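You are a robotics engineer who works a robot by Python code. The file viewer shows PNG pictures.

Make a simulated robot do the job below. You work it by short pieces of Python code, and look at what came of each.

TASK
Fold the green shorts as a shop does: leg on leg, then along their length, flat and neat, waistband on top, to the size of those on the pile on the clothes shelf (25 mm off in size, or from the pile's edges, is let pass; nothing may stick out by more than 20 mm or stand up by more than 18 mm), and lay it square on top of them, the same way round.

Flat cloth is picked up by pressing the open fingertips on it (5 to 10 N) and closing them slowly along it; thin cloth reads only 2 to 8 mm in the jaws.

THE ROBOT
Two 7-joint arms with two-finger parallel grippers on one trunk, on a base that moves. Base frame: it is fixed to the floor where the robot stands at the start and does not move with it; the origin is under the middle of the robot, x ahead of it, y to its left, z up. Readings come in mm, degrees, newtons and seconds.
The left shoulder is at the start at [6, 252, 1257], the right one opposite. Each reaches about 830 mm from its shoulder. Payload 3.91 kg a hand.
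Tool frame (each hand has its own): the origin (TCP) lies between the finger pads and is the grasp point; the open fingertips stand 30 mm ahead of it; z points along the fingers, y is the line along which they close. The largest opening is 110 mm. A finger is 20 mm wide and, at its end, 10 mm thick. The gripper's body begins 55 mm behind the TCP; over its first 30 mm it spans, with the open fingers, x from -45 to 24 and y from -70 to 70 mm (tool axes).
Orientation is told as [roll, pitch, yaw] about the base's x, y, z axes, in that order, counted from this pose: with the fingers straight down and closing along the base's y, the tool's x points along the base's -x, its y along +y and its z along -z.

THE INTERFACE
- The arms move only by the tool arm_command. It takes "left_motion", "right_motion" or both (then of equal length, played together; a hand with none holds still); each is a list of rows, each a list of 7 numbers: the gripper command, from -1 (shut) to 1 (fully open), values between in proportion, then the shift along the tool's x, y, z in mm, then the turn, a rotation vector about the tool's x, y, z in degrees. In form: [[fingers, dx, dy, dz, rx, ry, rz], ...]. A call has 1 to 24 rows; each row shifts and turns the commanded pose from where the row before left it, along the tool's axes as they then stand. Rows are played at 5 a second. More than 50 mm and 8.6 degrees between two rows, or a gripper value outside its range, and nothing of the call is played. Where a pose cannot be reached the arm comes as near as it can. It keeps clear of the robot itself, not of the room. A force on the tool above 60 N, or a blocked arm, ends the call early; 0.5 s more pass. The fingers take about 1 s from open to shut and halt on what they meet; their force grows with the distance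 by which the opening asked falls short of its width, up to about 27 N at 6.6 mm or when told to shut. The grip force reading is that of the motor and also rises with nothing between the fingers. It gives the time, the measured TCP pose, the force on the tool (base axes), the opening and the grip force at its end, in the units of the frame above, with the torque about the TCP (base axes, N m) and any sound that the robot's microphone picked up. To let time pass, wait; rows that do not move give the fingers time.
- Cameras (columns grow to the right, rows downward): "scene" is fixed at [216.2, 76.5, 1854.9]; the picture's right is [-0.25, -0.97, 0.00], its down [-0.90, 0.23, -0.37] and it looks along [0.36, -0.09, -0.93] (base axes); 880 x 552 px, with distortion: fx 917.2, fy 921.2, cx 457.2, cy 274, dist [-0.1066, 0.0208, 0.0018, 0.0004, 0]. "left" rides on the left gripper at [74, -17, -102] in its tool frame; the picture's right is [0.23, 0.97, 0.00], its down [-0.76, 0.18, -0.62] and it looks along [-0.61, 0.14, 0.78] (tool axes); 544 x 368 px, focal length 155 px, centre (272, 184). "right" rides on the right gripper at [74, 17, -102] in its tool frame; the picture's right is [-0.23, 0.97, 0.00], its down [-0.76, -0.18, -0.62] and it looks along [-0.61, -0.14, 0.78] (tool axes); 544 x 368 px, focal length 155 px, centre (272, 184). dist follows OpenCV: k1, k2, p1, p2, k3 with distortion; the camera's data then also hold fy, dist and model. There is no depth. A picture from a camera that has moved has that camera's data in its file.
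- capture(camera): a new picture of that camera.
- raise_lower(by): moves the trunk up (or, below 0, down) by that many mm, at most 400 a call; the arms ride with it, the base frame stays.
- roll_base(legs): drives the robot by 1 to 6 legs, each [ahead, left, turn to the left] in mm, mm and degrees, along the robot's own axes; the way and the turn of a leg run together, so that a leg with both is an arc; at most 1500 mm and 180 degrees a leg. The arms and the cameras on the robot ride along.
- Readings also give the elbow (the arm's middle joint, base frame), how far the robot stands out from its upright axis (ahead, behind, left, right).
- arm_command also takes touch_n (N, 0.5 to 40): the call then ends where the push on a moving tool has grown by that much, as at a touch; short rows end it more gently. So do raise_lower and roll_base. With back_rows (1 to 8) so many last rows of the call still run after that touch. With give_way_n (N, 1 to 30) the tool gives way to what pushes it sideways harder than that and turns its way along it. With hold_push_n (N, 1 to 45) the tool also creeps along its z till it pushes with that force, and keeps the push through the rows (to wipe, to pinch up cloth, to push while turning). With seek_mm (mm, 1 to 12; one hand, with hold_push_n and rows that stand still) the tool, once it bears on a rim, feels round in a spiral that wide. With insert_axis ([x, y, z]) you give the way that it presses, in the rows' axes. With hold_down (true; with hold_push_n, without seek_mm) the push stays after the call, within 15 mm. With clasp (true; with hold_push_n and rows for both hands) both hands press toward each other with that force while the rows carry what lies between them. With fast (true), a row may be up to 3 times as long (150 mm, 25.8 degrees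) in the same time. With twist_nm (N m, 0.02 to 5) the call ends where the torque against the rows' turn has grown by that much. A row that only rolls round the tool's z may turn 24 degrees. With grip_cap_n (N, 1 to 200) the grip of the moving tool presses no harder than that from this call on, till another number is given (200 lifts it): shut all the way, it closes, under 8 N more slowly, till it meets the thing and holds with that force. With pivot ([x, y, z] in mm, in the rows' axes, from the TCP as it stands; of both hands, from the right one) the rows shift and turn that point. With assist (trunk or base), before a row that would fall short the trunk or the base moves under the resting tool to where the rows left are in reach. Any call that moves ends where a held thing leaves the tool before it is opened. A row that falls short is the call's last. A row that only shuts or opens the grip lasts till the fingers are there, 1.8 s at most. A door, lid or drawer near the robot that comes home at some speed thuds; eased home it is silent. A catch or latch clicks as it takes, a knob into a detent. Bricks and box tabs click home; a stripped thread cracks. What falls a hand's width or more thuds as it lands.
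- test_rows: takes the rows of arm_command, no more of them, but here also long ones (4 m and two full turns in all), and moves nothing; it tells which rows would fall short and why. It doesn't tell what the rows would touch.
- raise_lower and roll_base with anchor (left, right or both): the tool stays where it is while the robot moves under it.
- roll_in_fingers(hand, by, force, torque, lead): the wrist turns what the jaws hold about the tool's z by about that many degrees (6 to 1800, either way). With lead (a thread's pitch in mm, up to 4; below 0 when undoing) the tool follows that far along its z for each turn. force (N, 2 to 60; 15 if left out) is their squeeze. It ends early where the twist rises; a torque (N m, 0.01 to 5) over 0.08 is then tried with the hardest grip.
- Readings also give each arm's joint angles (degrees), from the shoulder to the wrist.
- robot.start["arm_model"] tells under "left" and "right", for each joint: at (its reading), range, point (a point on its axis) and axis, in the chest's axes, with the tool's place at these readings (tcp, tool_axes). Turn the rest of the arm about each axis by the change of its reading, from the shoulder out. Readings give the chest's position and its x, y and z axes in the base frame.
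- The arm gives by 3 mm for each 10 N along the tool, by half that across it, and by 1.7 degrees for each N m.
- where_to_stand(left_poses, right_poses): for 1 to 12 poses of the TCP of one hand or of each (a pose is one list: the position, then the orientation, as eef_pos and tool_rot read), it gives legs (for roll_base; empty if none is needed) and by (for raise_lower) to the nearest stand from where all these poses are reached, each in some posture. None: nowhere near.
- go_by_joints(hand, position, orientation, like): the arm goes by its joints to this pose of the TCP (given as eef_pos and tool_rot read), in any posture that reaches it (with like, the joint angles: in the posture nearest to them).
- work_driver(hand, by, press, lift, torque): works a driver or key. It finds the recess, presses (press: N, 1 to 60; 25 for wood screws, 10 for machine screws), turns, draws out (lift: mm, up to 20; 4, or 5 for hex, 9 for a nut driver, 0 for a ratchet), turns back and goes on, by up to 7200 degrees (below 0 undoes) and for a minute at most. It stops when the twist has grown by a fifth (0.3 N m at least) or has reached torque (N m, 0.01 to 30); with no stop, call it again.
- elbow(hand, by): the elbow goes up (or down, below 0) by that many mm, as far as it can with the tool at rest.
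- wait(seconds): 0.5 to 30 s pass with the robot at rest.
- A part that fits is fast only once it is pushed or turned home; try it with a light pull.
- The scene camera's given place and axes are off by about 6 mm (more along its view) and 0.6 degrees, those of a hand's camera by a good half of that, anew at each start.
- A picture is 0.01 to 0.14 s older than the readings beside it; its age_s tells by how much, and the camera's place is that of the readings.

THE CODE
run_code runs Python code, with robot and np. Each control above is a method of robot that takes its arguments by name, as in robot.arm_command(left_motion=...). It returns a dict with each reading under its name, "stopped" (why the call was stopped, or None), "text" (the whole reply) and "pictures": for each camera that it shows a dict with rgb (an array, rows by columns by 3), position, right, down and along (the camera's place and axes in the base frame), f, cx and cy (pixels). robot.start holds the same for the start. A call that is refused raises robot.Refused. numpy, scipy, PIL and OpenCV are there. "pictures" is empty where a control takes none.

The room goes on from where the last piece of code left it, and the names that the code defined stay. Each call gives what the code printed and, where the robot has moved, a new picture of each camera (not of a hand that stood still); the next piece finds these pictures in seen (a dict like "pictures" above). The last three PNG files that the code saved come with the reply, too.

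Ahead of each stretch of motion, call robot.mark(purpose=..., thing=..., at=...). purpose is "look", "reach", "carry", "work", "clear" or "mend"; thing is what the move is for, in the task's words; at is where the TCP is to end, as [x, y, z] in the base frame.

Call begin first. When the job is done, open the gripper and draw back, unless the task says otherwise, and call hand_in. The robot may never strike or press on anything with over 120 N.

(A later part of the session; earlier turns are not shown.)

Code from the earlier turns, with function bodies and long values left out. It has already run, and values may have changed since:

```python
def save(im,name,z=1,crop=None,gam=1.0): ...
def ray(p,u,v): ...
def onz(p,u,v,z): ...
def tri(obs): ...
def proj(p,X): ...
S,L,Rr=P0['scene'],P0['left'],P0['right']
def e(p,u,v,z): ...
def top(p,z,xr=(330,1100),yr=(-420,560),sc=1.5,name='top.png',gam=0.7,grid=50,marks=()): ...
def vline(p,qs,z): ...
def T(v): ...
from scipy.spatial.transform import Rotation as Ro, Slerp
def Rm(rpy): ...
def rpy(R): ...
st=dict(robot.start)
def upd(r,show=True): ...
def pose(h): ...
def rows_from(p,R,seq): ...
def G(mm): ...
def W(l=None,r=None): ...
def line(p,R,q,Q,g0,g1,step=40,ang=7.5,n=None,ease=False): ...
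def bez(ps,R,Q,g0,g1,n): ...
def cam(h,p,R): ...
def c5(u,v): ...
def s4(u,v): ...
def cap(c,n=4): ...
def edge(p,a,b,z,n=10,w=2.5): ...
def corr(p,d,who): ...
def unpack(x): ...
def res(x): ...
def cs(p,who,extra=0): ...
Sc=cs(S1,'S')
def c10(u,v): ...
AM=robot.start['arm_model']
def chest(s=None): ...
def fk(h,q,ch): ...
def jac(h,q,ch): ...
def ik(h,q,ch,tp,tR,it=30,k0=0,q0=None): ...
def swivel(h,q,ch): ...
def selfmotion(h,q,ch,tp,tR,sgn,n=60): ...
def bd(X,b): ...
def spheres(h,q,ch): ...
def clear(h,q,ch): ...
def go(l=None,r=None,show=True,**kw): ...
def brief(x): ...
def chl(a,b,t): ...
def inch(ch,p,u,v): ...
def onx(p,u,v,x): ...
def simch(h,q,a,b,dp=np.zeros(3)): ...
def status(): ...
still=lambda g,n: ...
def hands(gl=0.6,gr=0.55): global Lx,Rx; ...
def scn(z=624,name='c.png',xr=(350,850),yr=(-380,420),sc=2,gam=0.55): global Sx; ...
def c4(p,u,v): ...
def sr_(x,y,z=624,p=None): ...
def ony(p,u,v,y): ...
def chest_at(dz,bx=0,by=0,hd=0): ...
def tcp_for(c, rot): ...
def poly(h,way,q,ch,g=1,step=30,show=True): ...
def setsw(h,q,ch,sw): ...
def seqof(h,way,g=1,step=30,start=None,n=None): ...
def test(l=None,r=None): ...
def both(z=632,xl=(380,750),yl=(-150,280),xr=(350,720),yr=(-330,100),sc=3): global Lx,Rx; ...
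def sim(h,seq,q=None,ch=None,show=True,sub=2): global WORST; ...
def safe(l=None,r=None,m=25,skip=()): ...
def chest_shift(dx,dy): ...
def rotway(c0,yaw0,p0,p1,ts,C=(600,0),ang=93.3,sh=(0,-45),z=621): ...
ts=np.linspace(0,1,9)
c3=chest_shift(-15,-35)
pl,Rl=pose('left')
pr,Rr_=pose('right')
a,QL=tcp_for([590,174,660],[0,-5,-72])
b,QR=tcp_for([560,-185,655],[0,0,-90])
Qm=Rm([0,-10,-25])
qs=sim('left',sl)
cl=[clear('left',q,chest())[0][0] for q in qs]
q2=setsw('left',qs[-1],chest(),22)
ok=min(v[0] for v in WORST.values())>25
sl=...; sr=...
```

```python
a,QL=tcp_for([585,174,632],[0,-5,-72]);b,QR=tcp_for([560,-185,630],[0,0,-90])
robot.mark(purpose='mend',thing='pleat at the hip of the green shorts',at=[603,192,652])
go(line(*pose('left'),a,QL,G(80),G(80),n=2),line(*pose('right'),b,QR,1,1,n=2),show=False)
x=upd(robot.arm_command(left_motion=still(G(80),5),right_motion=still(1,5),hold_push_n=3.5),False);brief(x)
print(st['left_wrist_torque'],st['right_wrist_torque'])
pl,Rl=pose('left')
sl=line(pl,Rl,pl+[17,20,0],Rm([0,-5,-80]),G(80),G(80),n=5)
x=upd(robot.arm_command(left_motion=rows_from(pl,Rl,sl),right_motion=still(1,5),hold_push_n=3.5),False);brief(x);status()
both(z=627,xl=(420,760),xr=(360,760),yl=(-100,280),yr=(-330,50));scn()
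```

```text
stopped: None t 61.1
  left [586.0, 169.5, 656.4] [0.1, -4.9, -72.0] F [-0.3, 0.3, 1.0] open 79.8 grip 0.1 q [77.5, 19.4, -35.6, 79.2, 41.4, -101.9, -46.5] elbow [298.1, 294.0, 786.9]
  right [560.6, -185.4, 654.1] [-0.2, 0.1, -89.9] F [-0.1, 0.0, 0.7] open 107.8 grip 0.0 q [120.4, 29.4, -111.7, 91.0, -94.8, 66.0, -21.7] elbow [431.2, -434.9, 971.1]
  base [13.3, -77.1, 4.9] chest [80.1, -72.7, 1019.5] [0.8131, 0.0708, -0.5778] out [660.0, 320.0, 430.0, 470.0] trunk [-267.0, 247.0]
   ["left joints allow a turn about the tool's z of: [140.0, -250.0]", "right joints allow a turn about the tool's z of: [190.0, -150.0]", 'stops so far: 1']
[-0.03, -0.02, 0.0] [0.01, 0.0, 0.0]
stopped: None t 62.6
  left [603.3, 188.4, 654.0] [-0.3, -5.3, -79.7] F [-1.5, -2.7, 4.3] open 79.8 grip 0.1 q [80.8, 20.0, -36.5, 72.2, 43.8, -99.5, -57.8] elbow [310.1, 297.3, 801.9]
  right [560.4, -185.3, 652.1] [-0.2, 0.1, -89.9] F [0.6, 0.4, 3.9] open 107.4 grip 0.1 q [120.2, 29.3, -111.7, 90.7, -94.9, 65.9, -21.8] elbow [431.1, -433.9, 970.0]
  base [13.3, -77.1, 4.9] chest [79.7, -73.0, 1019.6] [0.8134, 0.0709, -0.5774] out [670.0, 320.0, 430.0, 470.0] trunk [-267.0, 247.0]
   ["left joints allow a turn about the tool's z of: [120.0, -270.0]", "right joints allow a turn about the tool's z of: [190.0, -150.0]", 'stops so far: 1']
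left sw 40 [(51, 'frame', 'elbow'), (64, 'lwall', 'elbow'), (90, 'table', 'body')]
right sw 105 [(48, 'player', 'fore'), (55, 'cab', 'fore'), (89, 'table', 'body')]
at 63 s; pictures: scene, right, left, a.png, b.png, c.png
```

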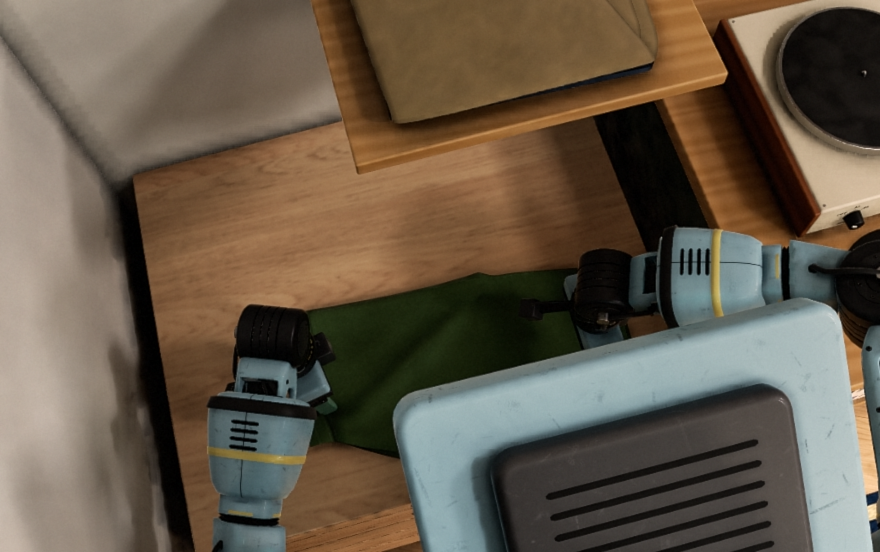

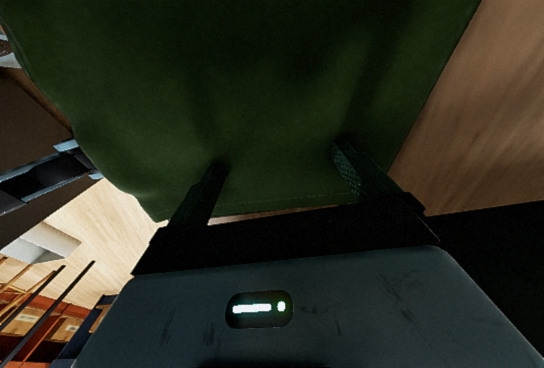

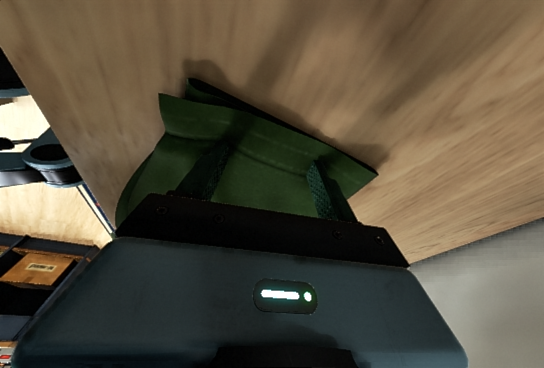

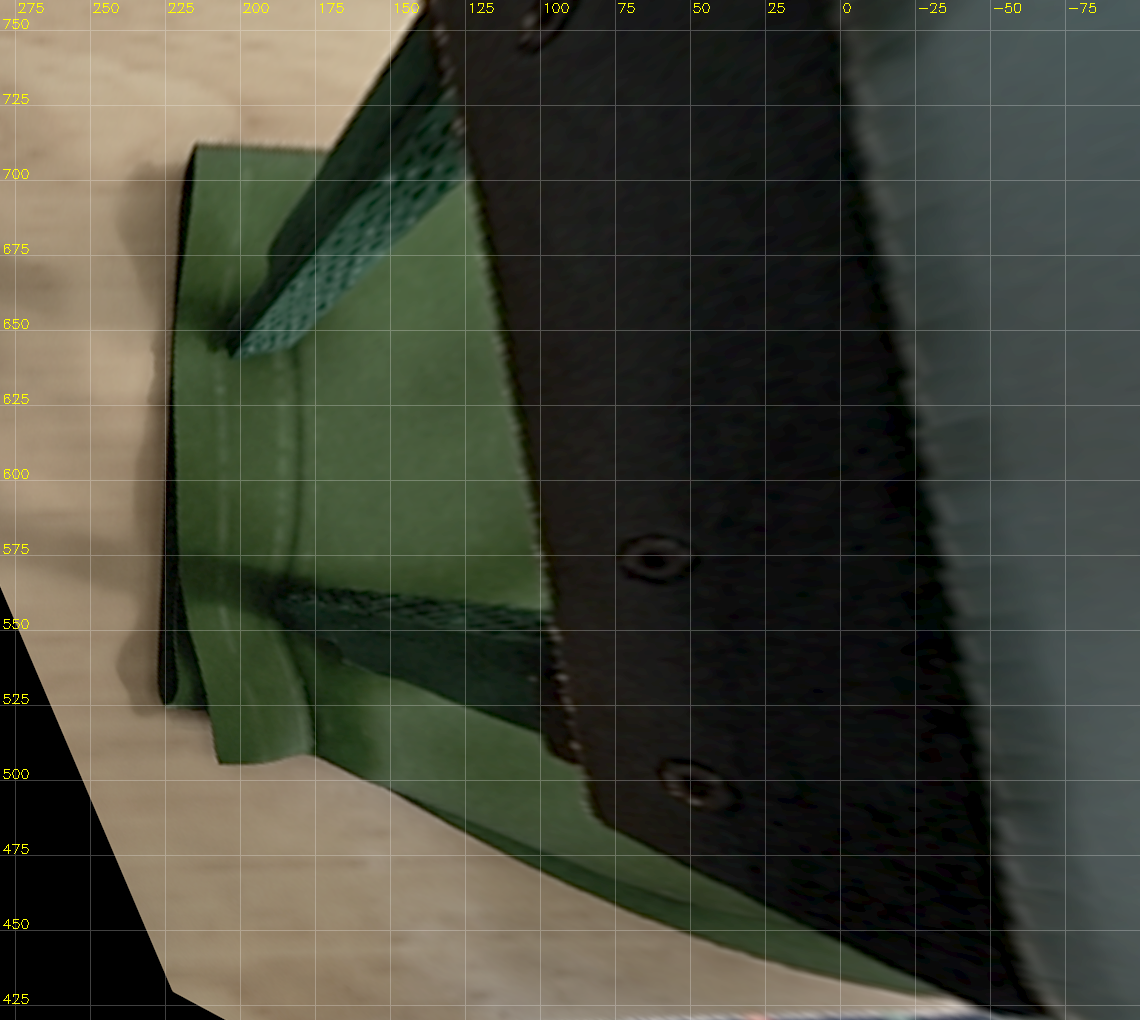

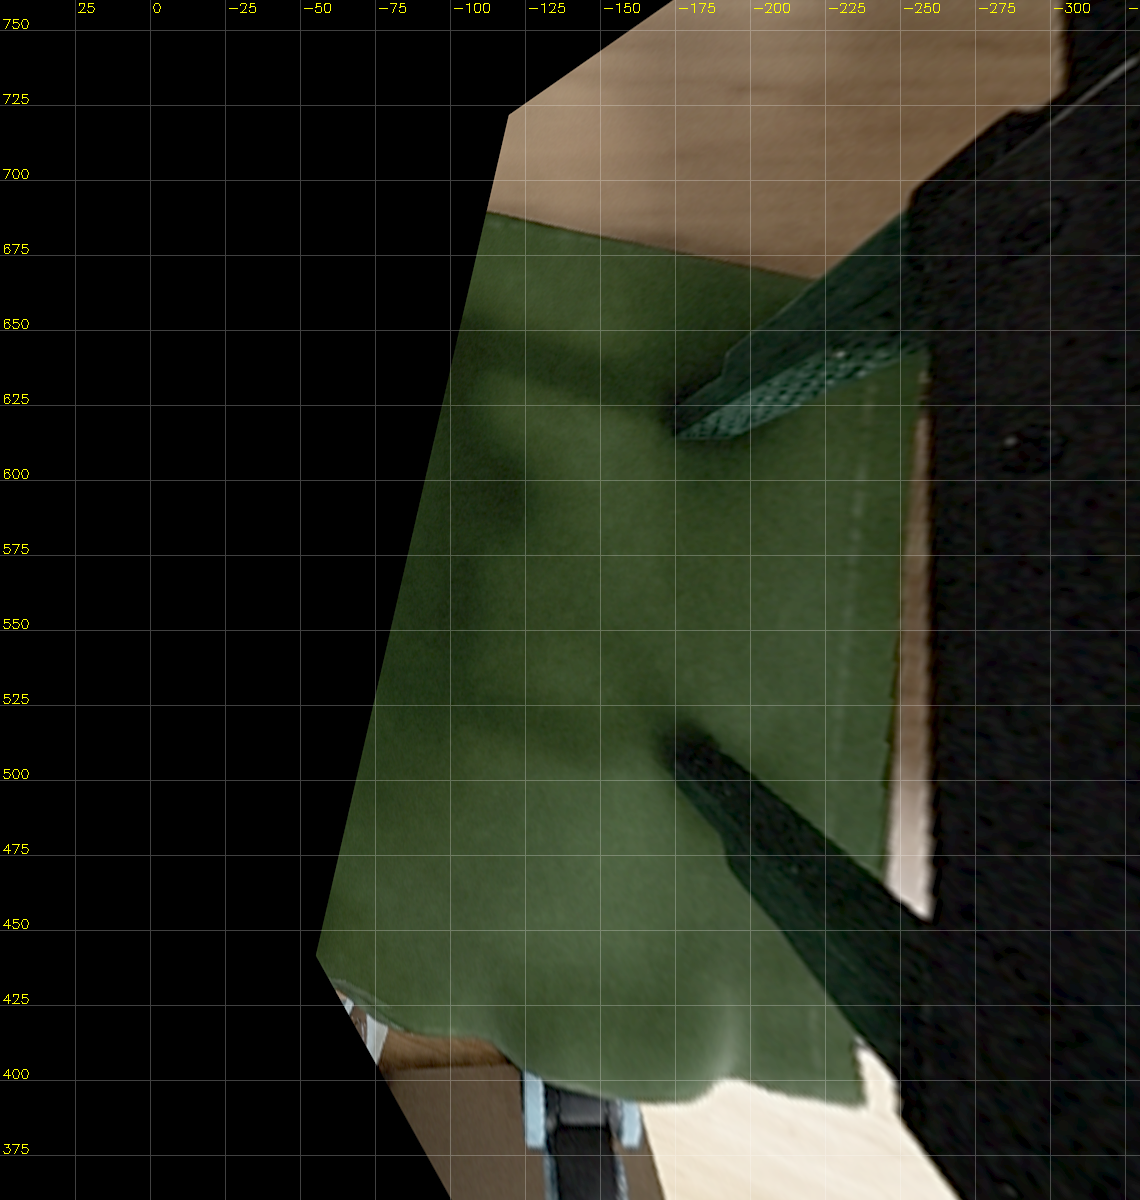

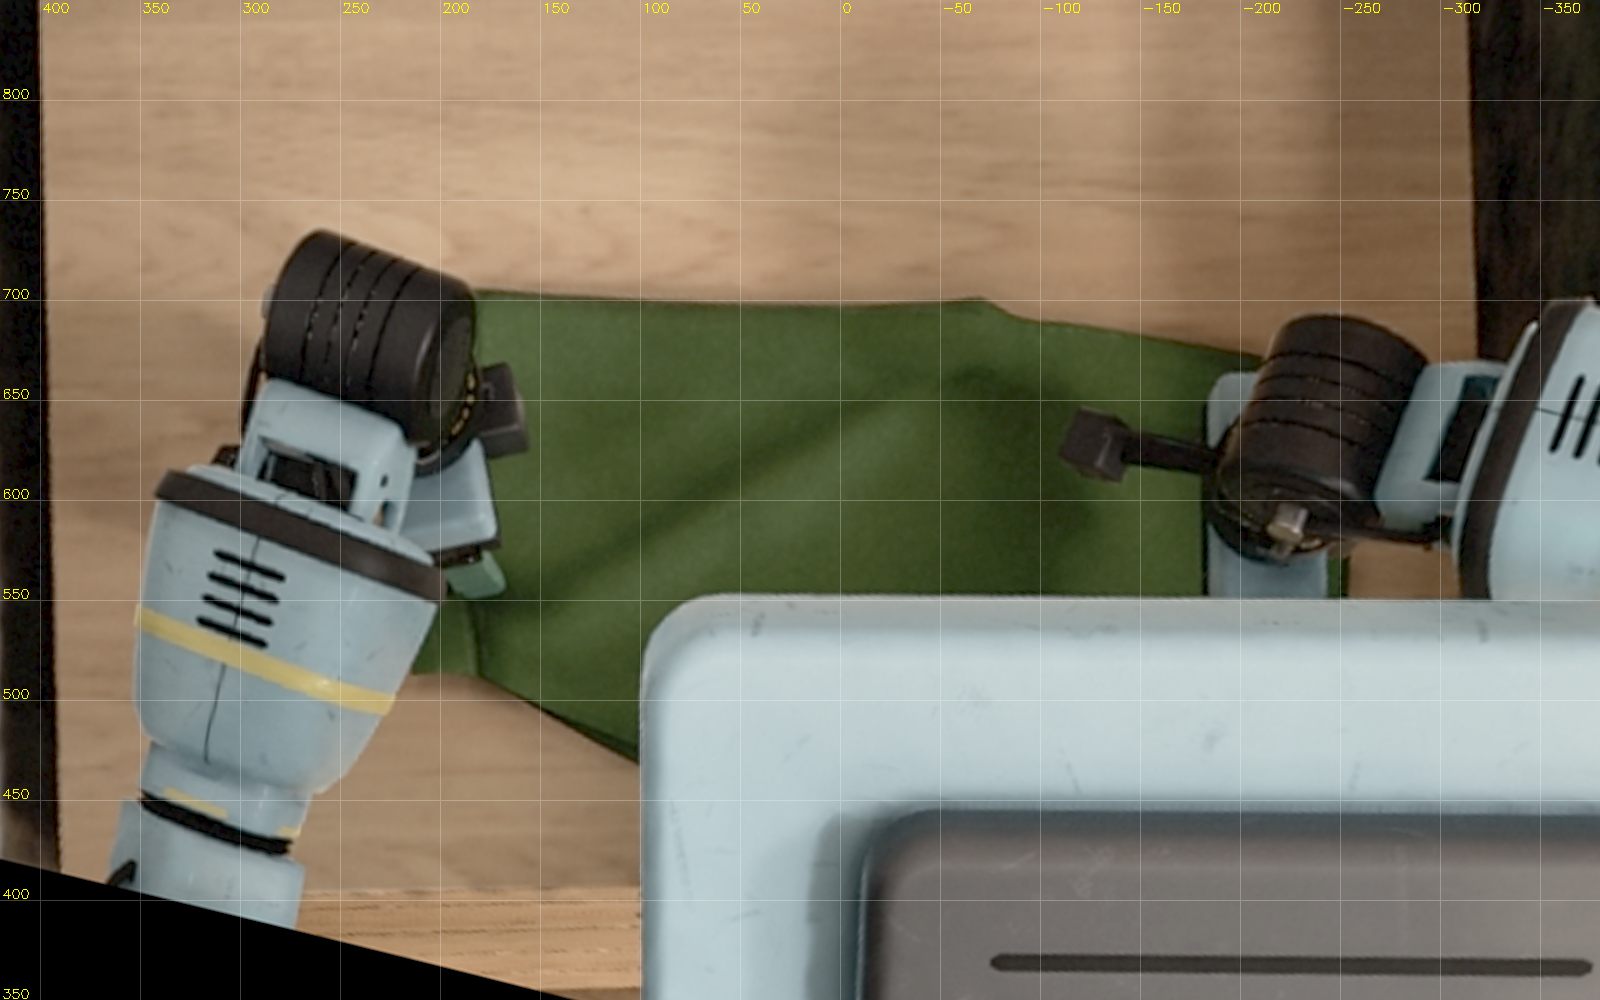

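```python
def contact(h):
    p,R=pose(h);return p+R@np.array([10*np.clip(-R[2,0]*8,-1,1),0,30])
cL,cR=contact('left'),contact('right');print(cL,cR)
cL0=cL[:2]+[0,-2];cR0=cR[:2].copy()
def rotseq(ts):
    l=[(G(80),*tcp_for(*w)) for w in rotway(cL0,-79.7,-5,-30,ts,z=cL[2])]
    r=[(1,*tcp_for(*w)) for w in rotway(cR0,-90,0,-40,ts,z=cR[2])]
    return l,r
l,r=rotseq(np.linspace(0,1,21)[1:]);safe(l,r,skip=('table',))
l,r=rotseq([0.03,0.065,0.1,0.13])
if safe(l,r,skip=('table',)):
    robot.mark(purpose='work',thing='turn the green shorts waistband to the front',at=l[-1][1].tolist())
    go(l,r,hold_push_n=5);status();both(z=627,xl=(420,760),xr=(360,760),yl=(-100,280),yr=(-330,50));scn()
```

```text
[602.32529122 192.88496941 623.44608249] [ 560.29543293 -185.38744916  622.09998477]
left err 0.0 lim (11, 6, 19) q [  38.   -7.  -51.  115.  -29. -104.   48.] elbow [116. 119. 682.] sw -2 {'frame': (39, 'elbow', 2), 'lwall': (63, 'elbow', 0)}
right err 0.0 lim (20, 2, 17) q [ 115.   -3. -122.   38. -114.   38. -110.] elbow [ 436. -254.  931.] sw 117 {'table': (44, 'cam', 19), 'player': (49, 'fore', 0), 'cab': (58, 'fore', 0)}
every row is in reach
left err 0.0 lim (14, 6, 1) q [  72.   23.  -32.   86.   43. -101.  -42.] elbow [272. 311. 773.] sw 38 {'frame': (39, 'elbow', 3), 'lwall': (63, 'elbow', 0)}
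right err 0.0 lim (34, 3, 3) q [ 121.   25. -113.   80.  -94.   69.  -39.] elbow [ 439. -409.  971.] sw 107 {'player': (49, 'fore', 0), 'cab': (57, 'fore', 0)}
every row is in reach
stopped: None t 63.9
  left [565.4, 181.8, 654.8] [0.3, -8.0, -68.0] F [2.5, -0.3, 5.5] open 79.4 grip 0.0 q [72.4, 22.8, -32.0, 86.2, 43.0, -101.3, -42.6] elbow [273.0, 312.0, 773.9]
  right [599.6, -193.6, 652.4] [0.0, -5.2, -78.0] F [-1.8, 1.2, 4.3] open 107.8 grip 0.2 q [120.5, 24.7, -112.4, 80.7, -94.1, 69.3, -38.7] elbow [439.1, -409.0, 970.1]
  base [13.3, -77.1, 4.9] chest [79.8, -72.7, 1019.6] [0.8133, 0.0708, -0.5775] out [650.0, 320.0, 440.0, 440.0] trunk [-267.0, 247.0]
   ["left joints allow a turn about the tool's z of: [140.0, -240.0]", "right joints allow a turn about the tool's z of: [210.0, -130.0]", 'stops so far: 1']
left sw 38 [(38, 'frame', 'elbow'), (65, 'lwall', 'elbow'), (89, 'table', 'body')]
right sw 107 [(54, 'player', 'fore'), (64, 'cab', 'fore'), (88, 'table', 'body')]
at 64 s; pictures: scene, right, left, a.png, b.png, c.png
```

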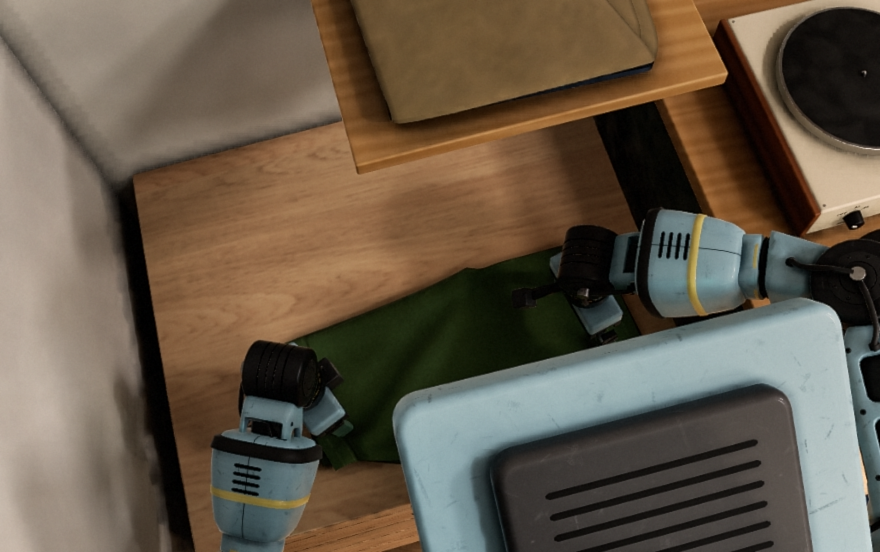

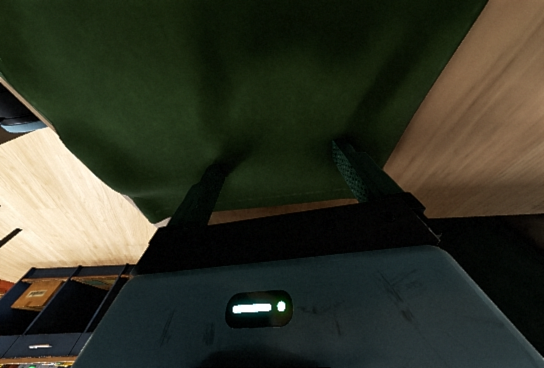

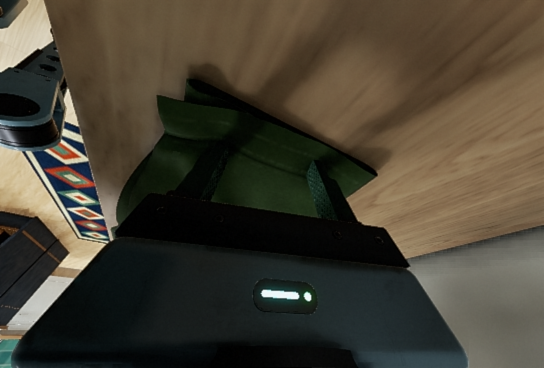

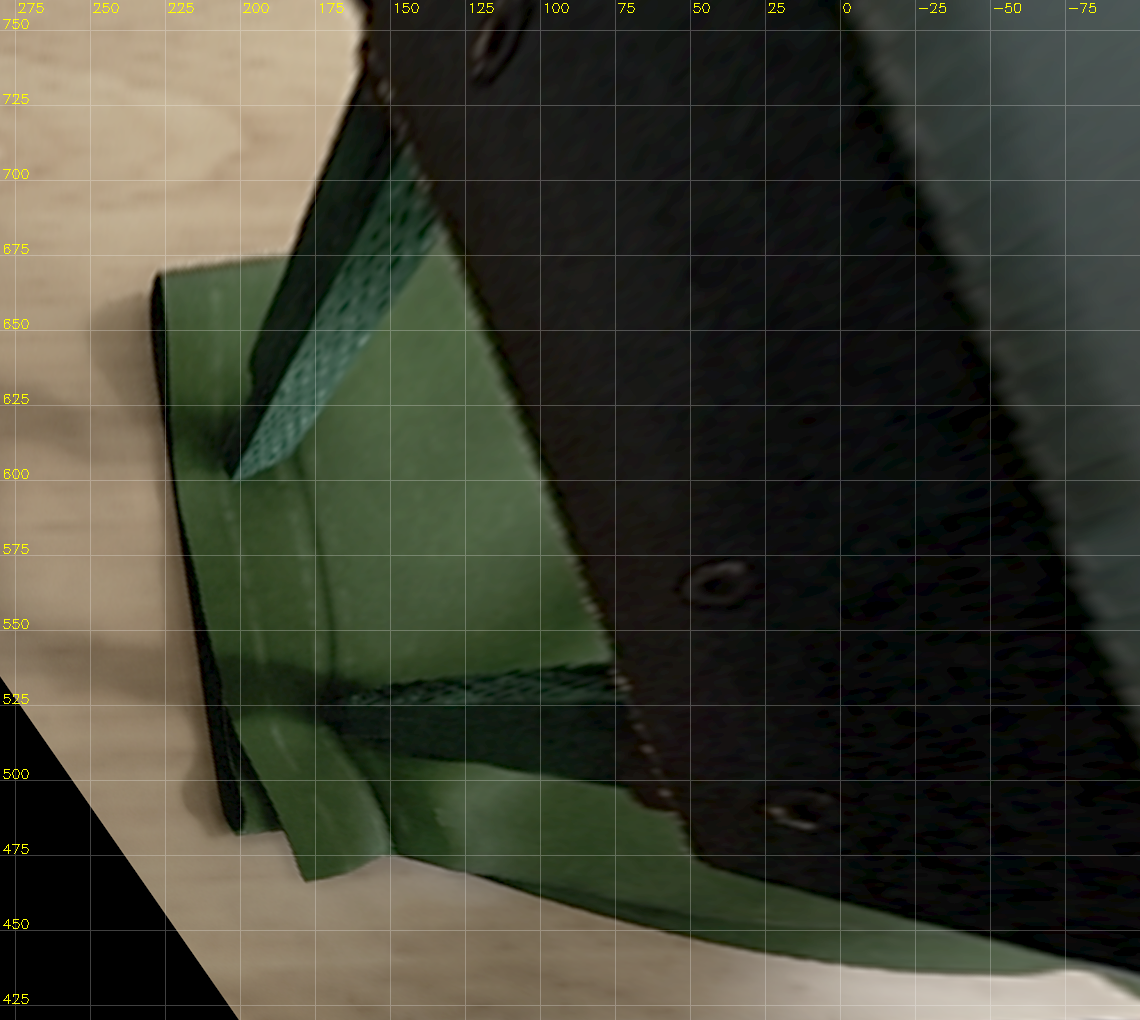

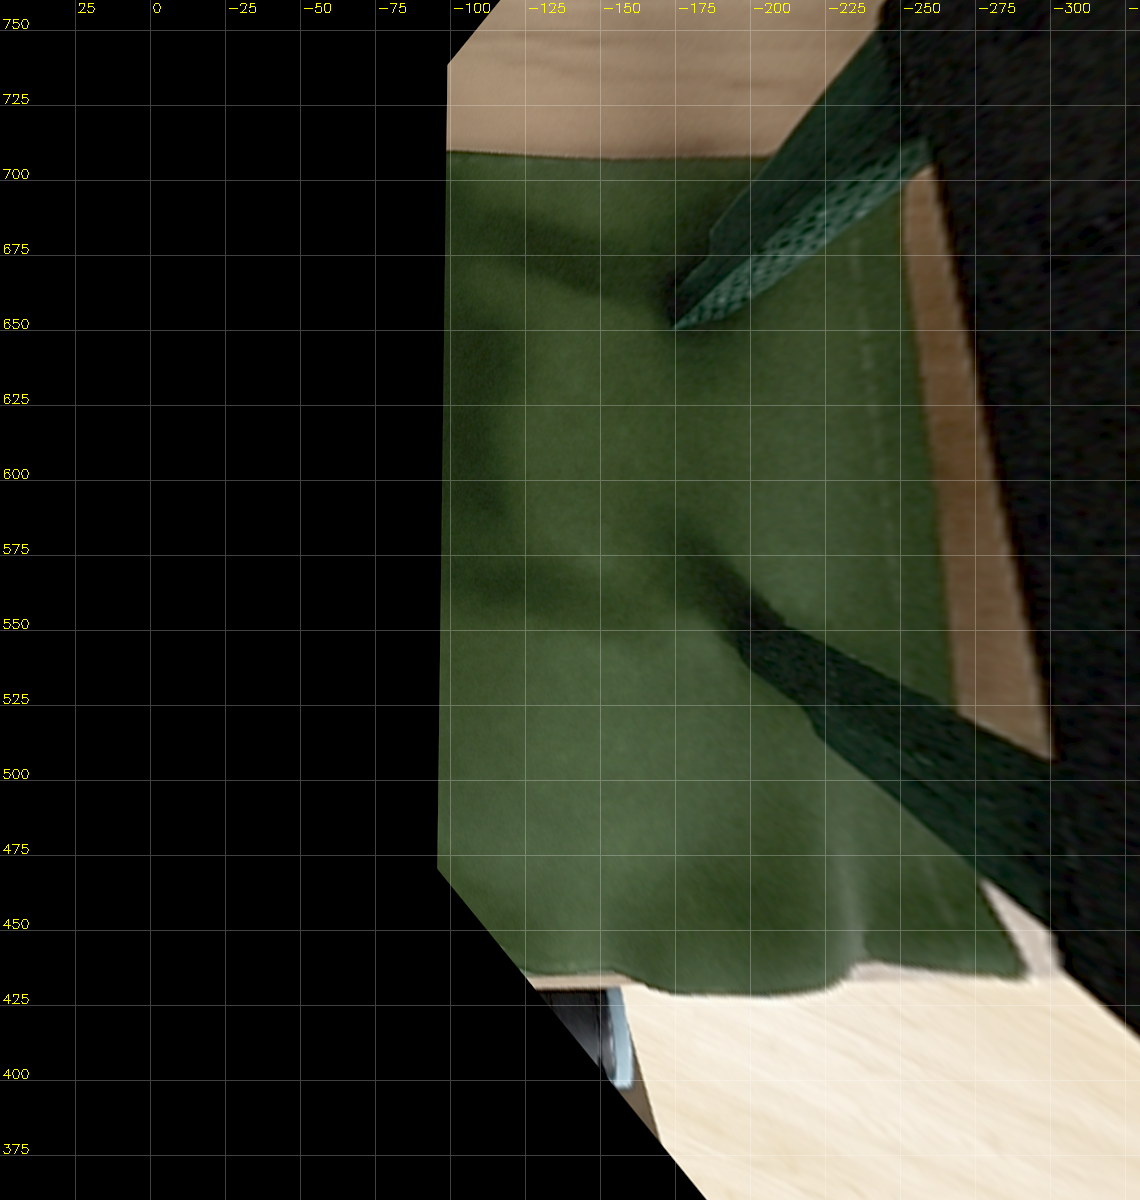

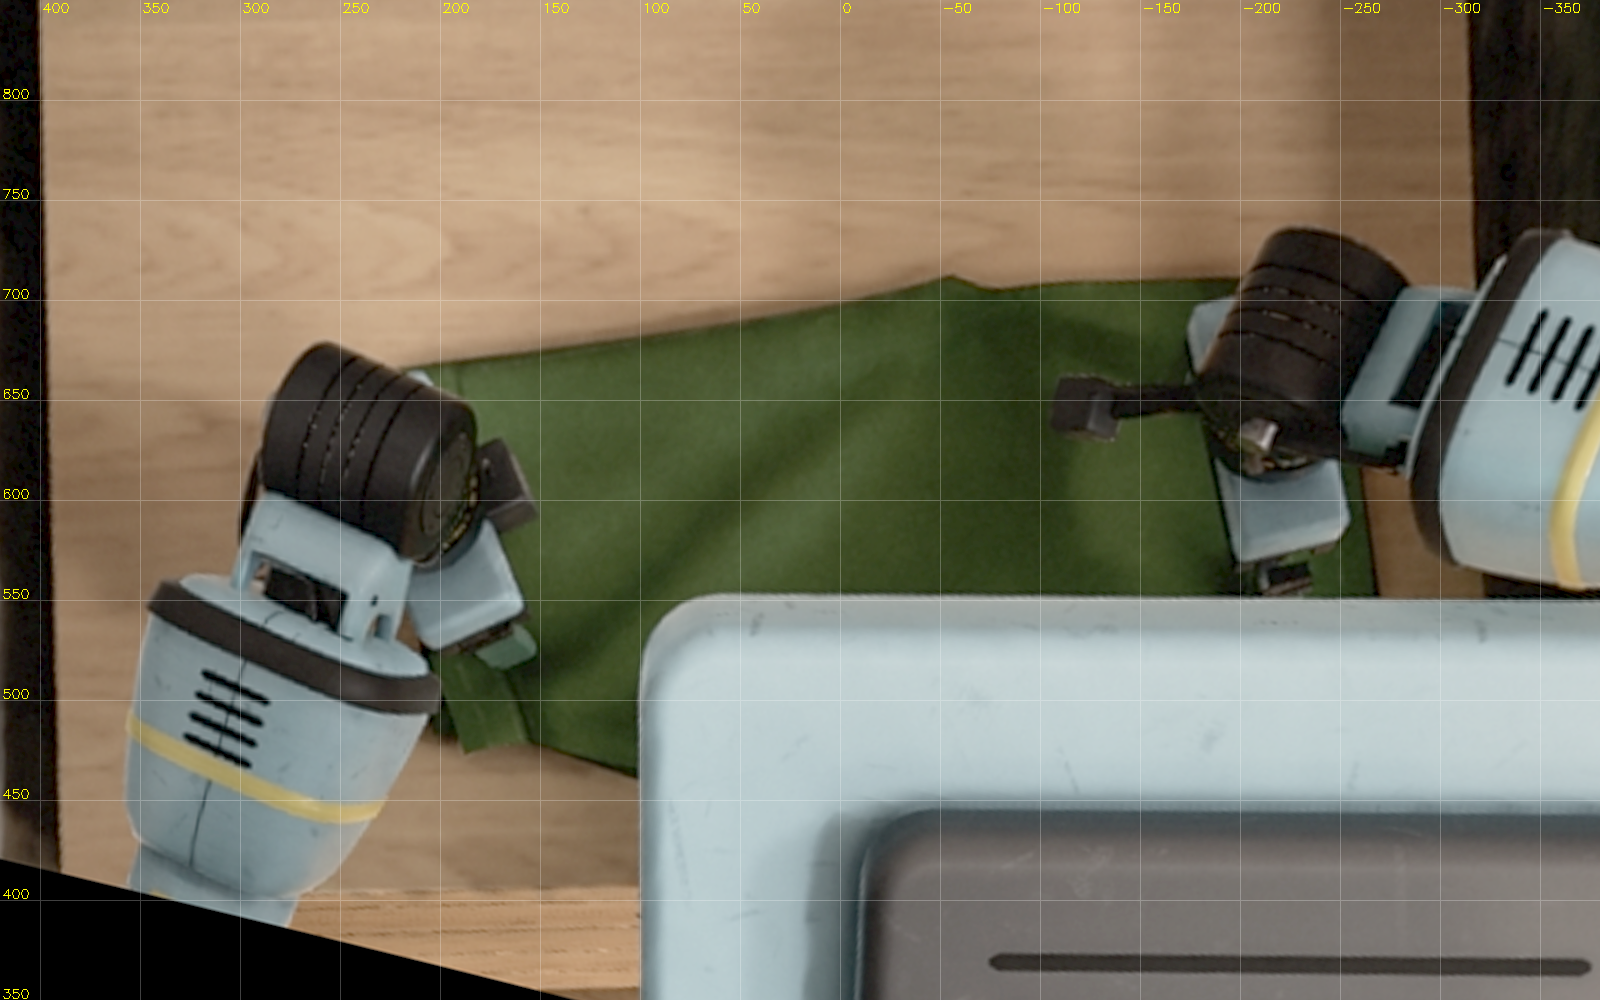

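```python
def RE(h,tilt,yaw=0):
    # jaws close in the upright plane, camera outward; tilt 90 = fingers level and ahead, 0 = down; yaw turns the hand about its closing line
    R=Ro.from_euler('y',-tilt,degrees=True).as_matrix()@Rm([0,0,-90 if h=='left' else 90])
    return R@Ro.from_euler('y',yaw,degrees=True).as_matrix()
print(RE('left',90,-15).round(2),RE('right',90,-15).round(2))
P6=lambda p,R:[*map(float,p),*map(float,rpy(R))]
for tilt in(90,75,60,45):
    print(tilt,W(l=[P6([375,25,622],RE('left',tilt,-15))],r=[P6([375,-112,622],RE('right',tilt,-15))]),W(l=[P6([375,25,622],RE('left',tilt,-5))],r=[P6([375,-205,622],RE('right',tilt,-5))]))
rng=np.random.default_rng(0)
def allik(h,ch,tp,tR,n=40):
    lo,hi=np.array(AM[h]['range']).T;out=[]
    for i in range(n):
        q0=np.array([rng.uniform(0,90),rng.uniform(10,60),rng.uniform(-100,-10),100,rng.uniform(-150,150),rng.uniform(-100,100),rng.uniform(-150,150)])
        q,er=ik(h,q0,ch,np.array(tp,float),tR,it=80)
        if er<.5 and np.allclose(fk(h,q,ch)[1],tR,atol=.01): out.append((round(swivel(h,q,ch)),q.round(0),fk(h,q,ch)[2][3].round(0)))
    return sorted(out,key=lambda x:(np.sign(x[1][5]),x[0]))
c3=chest_at(-240,-95,-60,0)
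for h,y in(('left',25),('right',-112)):
    for x in allik(h,c3,[375,y,622],RE(h,70,-15),14): print(h,x)
```

```text
[[ 0.26  0.    0.97]
 [ 0.97  0.   -0.26]
 [-0.    1.   -0.  ]] [[ 0.26 -0.    0.97]
 [-0.97  0.    0.26]
 [-0.   -1.   -0.  ]]
90 ([], 0.0) ([], 0.0)
75 ([], 0.0) ([], 0.0)
60 ([], 0.0) ([], 0.0)
45 ([], 0.0) ([], 0.0)
left (-22, array([ 14.,  -9., -15., 113.,   1., -24., -99.]), array([-100.,  134.,  692.]))
left (-6, array([ 18.,   4., -24., 113., -20., -27., -67.]), array([-79., 200., 682.]))
left (-4, array([ 19.,   5., -25., 113., -22., -27., -64.]), array([-76., 208., 681.]))
left (18, array([ 29.,  20., -41., 113., -38., -37., -32.]), array([-22., 286., 688.]))
left (73, array([ 75.,  36., -98., 113., -38., -68.,  14.]), array([173., 364., 787.]))
left (80, array([  82.,   35., -106.,  113.,  -37.,  -72.,   19.]), array([197., 359., 804.]))
left (125, array([ 113.,   13., -147.,  113.,  -19.,  -90.,   53.]), array([307., 251., 915.]))
left (-34, array([  12.,  -18.,   -8.,  113., -164.,   26.,   58.]), array([-105.,   88.,  706.]))
left (-34, array([  12.,  -18.,   -8.,  113., -164.,   26.,   58.]), array([-105.,   87.,  706.]))
left (-34, array([  12.,  -18.,   -8.,  113., -164.,   26.,   58.]), array([-105.,   87.,  706.]))
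left (-34, array([  12.,  -18.,   -8.,  113., -164.,   26.,   58.]), array([-105.,   87.,  706.]))
left (-10, array([ 17.,   1., -22., 113., 164.,  26., 106.]), array([-86., 185., 683.]))
left (-10, array([ 17.,   1., -22., 113., 164.,  26., 106.]), array([-86., 185., 683.]))
left (65, array([  67.,   36.,  -88.,  113.,  140.,   64., -172.]), array([143., 366., 766.]))
right (-42, array([  12.,  -23.,  -10.,  110.,   14.,  -24., -126.]), array([-104., -177.,  718.]))
right (-16, array([ 18.,  -3., -25., 110., -23., -26., -70.]), array([ -82., -282.,  684.]))
right (45, array([ 54.,  29., -73., 110., -42., -58.,  -4.]), array([  99., -449.,  723.]))
right (74, array([  81.,   30., -105.,  110.,  -35.,  -74.,   17.]), array([ 203., -451.,  790.]))
right (79, array([  84.,   29., -109.,  110.,  -34.,  -76.,   20.]), array([ 216., -447.,  801.]))
right (90, array([  93.,   25., -120.,  110.,  -30.,  -81.,   28.]), array([ 249., -429.,  830.]))
right (90, array([  94.,   25., -120.,  110.,  -29.,  -81.,   28.]), array([ 250., -428.,  832.]))
right (-20, array([ 17.,  -6., -22., 110., 161.,  24., 102.]), array([ -88., -266.,  687.]))
right (-19, array([ 17.,  -6., -23., 110., 161.,  25., 103.]), array([ -87., -268.,  687.]))
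right (41, array([ 50.,  28., -68., 110., 137.,  55., 172.]), array([  81., -443.,  715.]))
right (62, array([  70.,   31.,  -92.,  110.,  141.,   67., -172.]), array([ 161., -458.,  760.]))
at 64 s; pictures: scene
```

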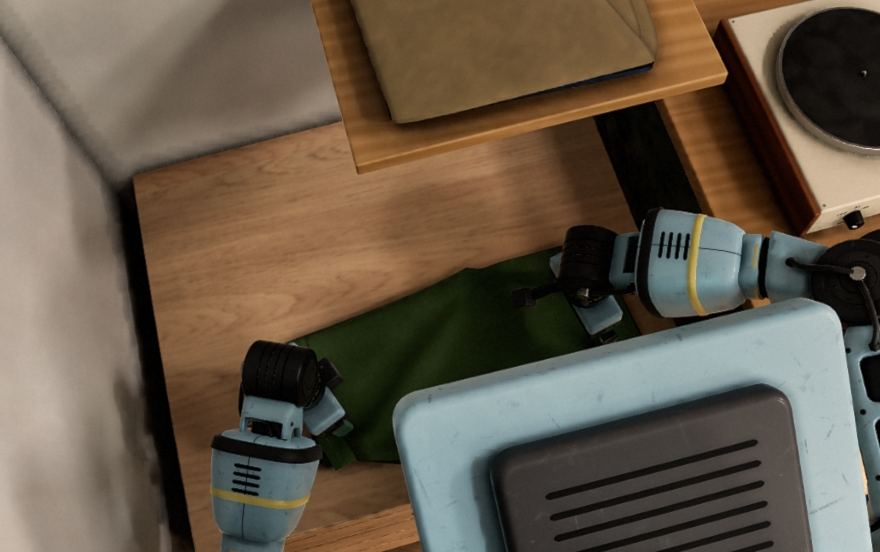

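```python
Rc0=cs(Rr,'R');Lc0=cs(L,'L')
print('handle feet',tri([e(Sc,833,1012,2),e(Rc0,1147,243,3)]),tri([e(Sc,1003,962,2),e(Rc0,1002,283,3)]),'bar',tri([e(Sc,925,1033,2),e(Rc0,1075,210,3)]))
cL[2],cR[2]=contact('left')[2],contact('right')[2]
l,r=rotseq(np.linspace(0.13,0.65,12)[1:])
if safe(l,r,skip=('table',)):
    robot.mark(purpose='work',thing='turn the green shorts waistband to the front',at=l[-1][1].tolist())
    go(l,r,hold_push_n=5);status();both(z=627,xl=(330,700),xr=(520,900),yl=(-150,280),yr=(-380,50));scn(xr=(350,950))
```

```text
handle feet (array([415.7,  93.9, 548. ]), [3.4, 3.4]) (array([419.2, -30.8, 548.1]), [3.1, 3.1]) bar (array([383.1,  35.1, 532.9]), [1.0, 1.0])
left err 0.0 lim (12, 6, 10) q [  44.   14.  -31.  125.   13. -103.   14.] elbow [141. 251. 688.] sw 19 {'frame': (40, 'elbow', 0)}
right err 0.0 lim (25, 2, 10) q [ 117.    2. -117.   42. -103.   61.  -93.] elbow [ 443. -277.  945.] sw 113 {'player': (57, 'fore', 0), 'cab': (67, 'fore', 0)}
every row is in reach
stopped: None t 66.6
  left [433.1, 78.1, 654.8] [-0.2, -21.7, -19.0] F [1.4, 2.5, 9.5] open 79.4 grip 0.2 q [43.2, 14.2, -30.7, 124.7, 13.4, -101.9, 14.3] elbow [139.1, 252.0, 688.0]
  right [738.2, -142.6, 653.6] [-0.1, -26.0, -29.2] F [-0.2, 0.3, 0.8] open 107.8 grip 0.1 q [116.6, 1.9, -116.6, 42.3, -104.2, 61.1, -93.5] elbow [442.9, -277.8, 943.9]
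  base [13.3, -77.1, 4.9] chest [79.7, -72.7, 1019.6] [0.8133, 0.0708, -0.5775] out [780.0, 320.0, 390.0, 320.0] trunk [-267.0, 247.0]
   ["left joints allow a turn about the tool's z of: [280.0, -70.0]", "right joints allow a turn about the tool's z of: [270.0, -80.0]", 'stops so far: 1']
left sw 19 [(83, 'table', 'body'), (110, 'handles', 'body'), (157, 'frame', 'elbow')]
right sw 113 [(75, 'table', 'cam'), (104, 'cab', 'elbow'), (115, 'shelf', 'fore')]
at 67 s; pictures: scene, right, left, a.png, b.png, c.png
```

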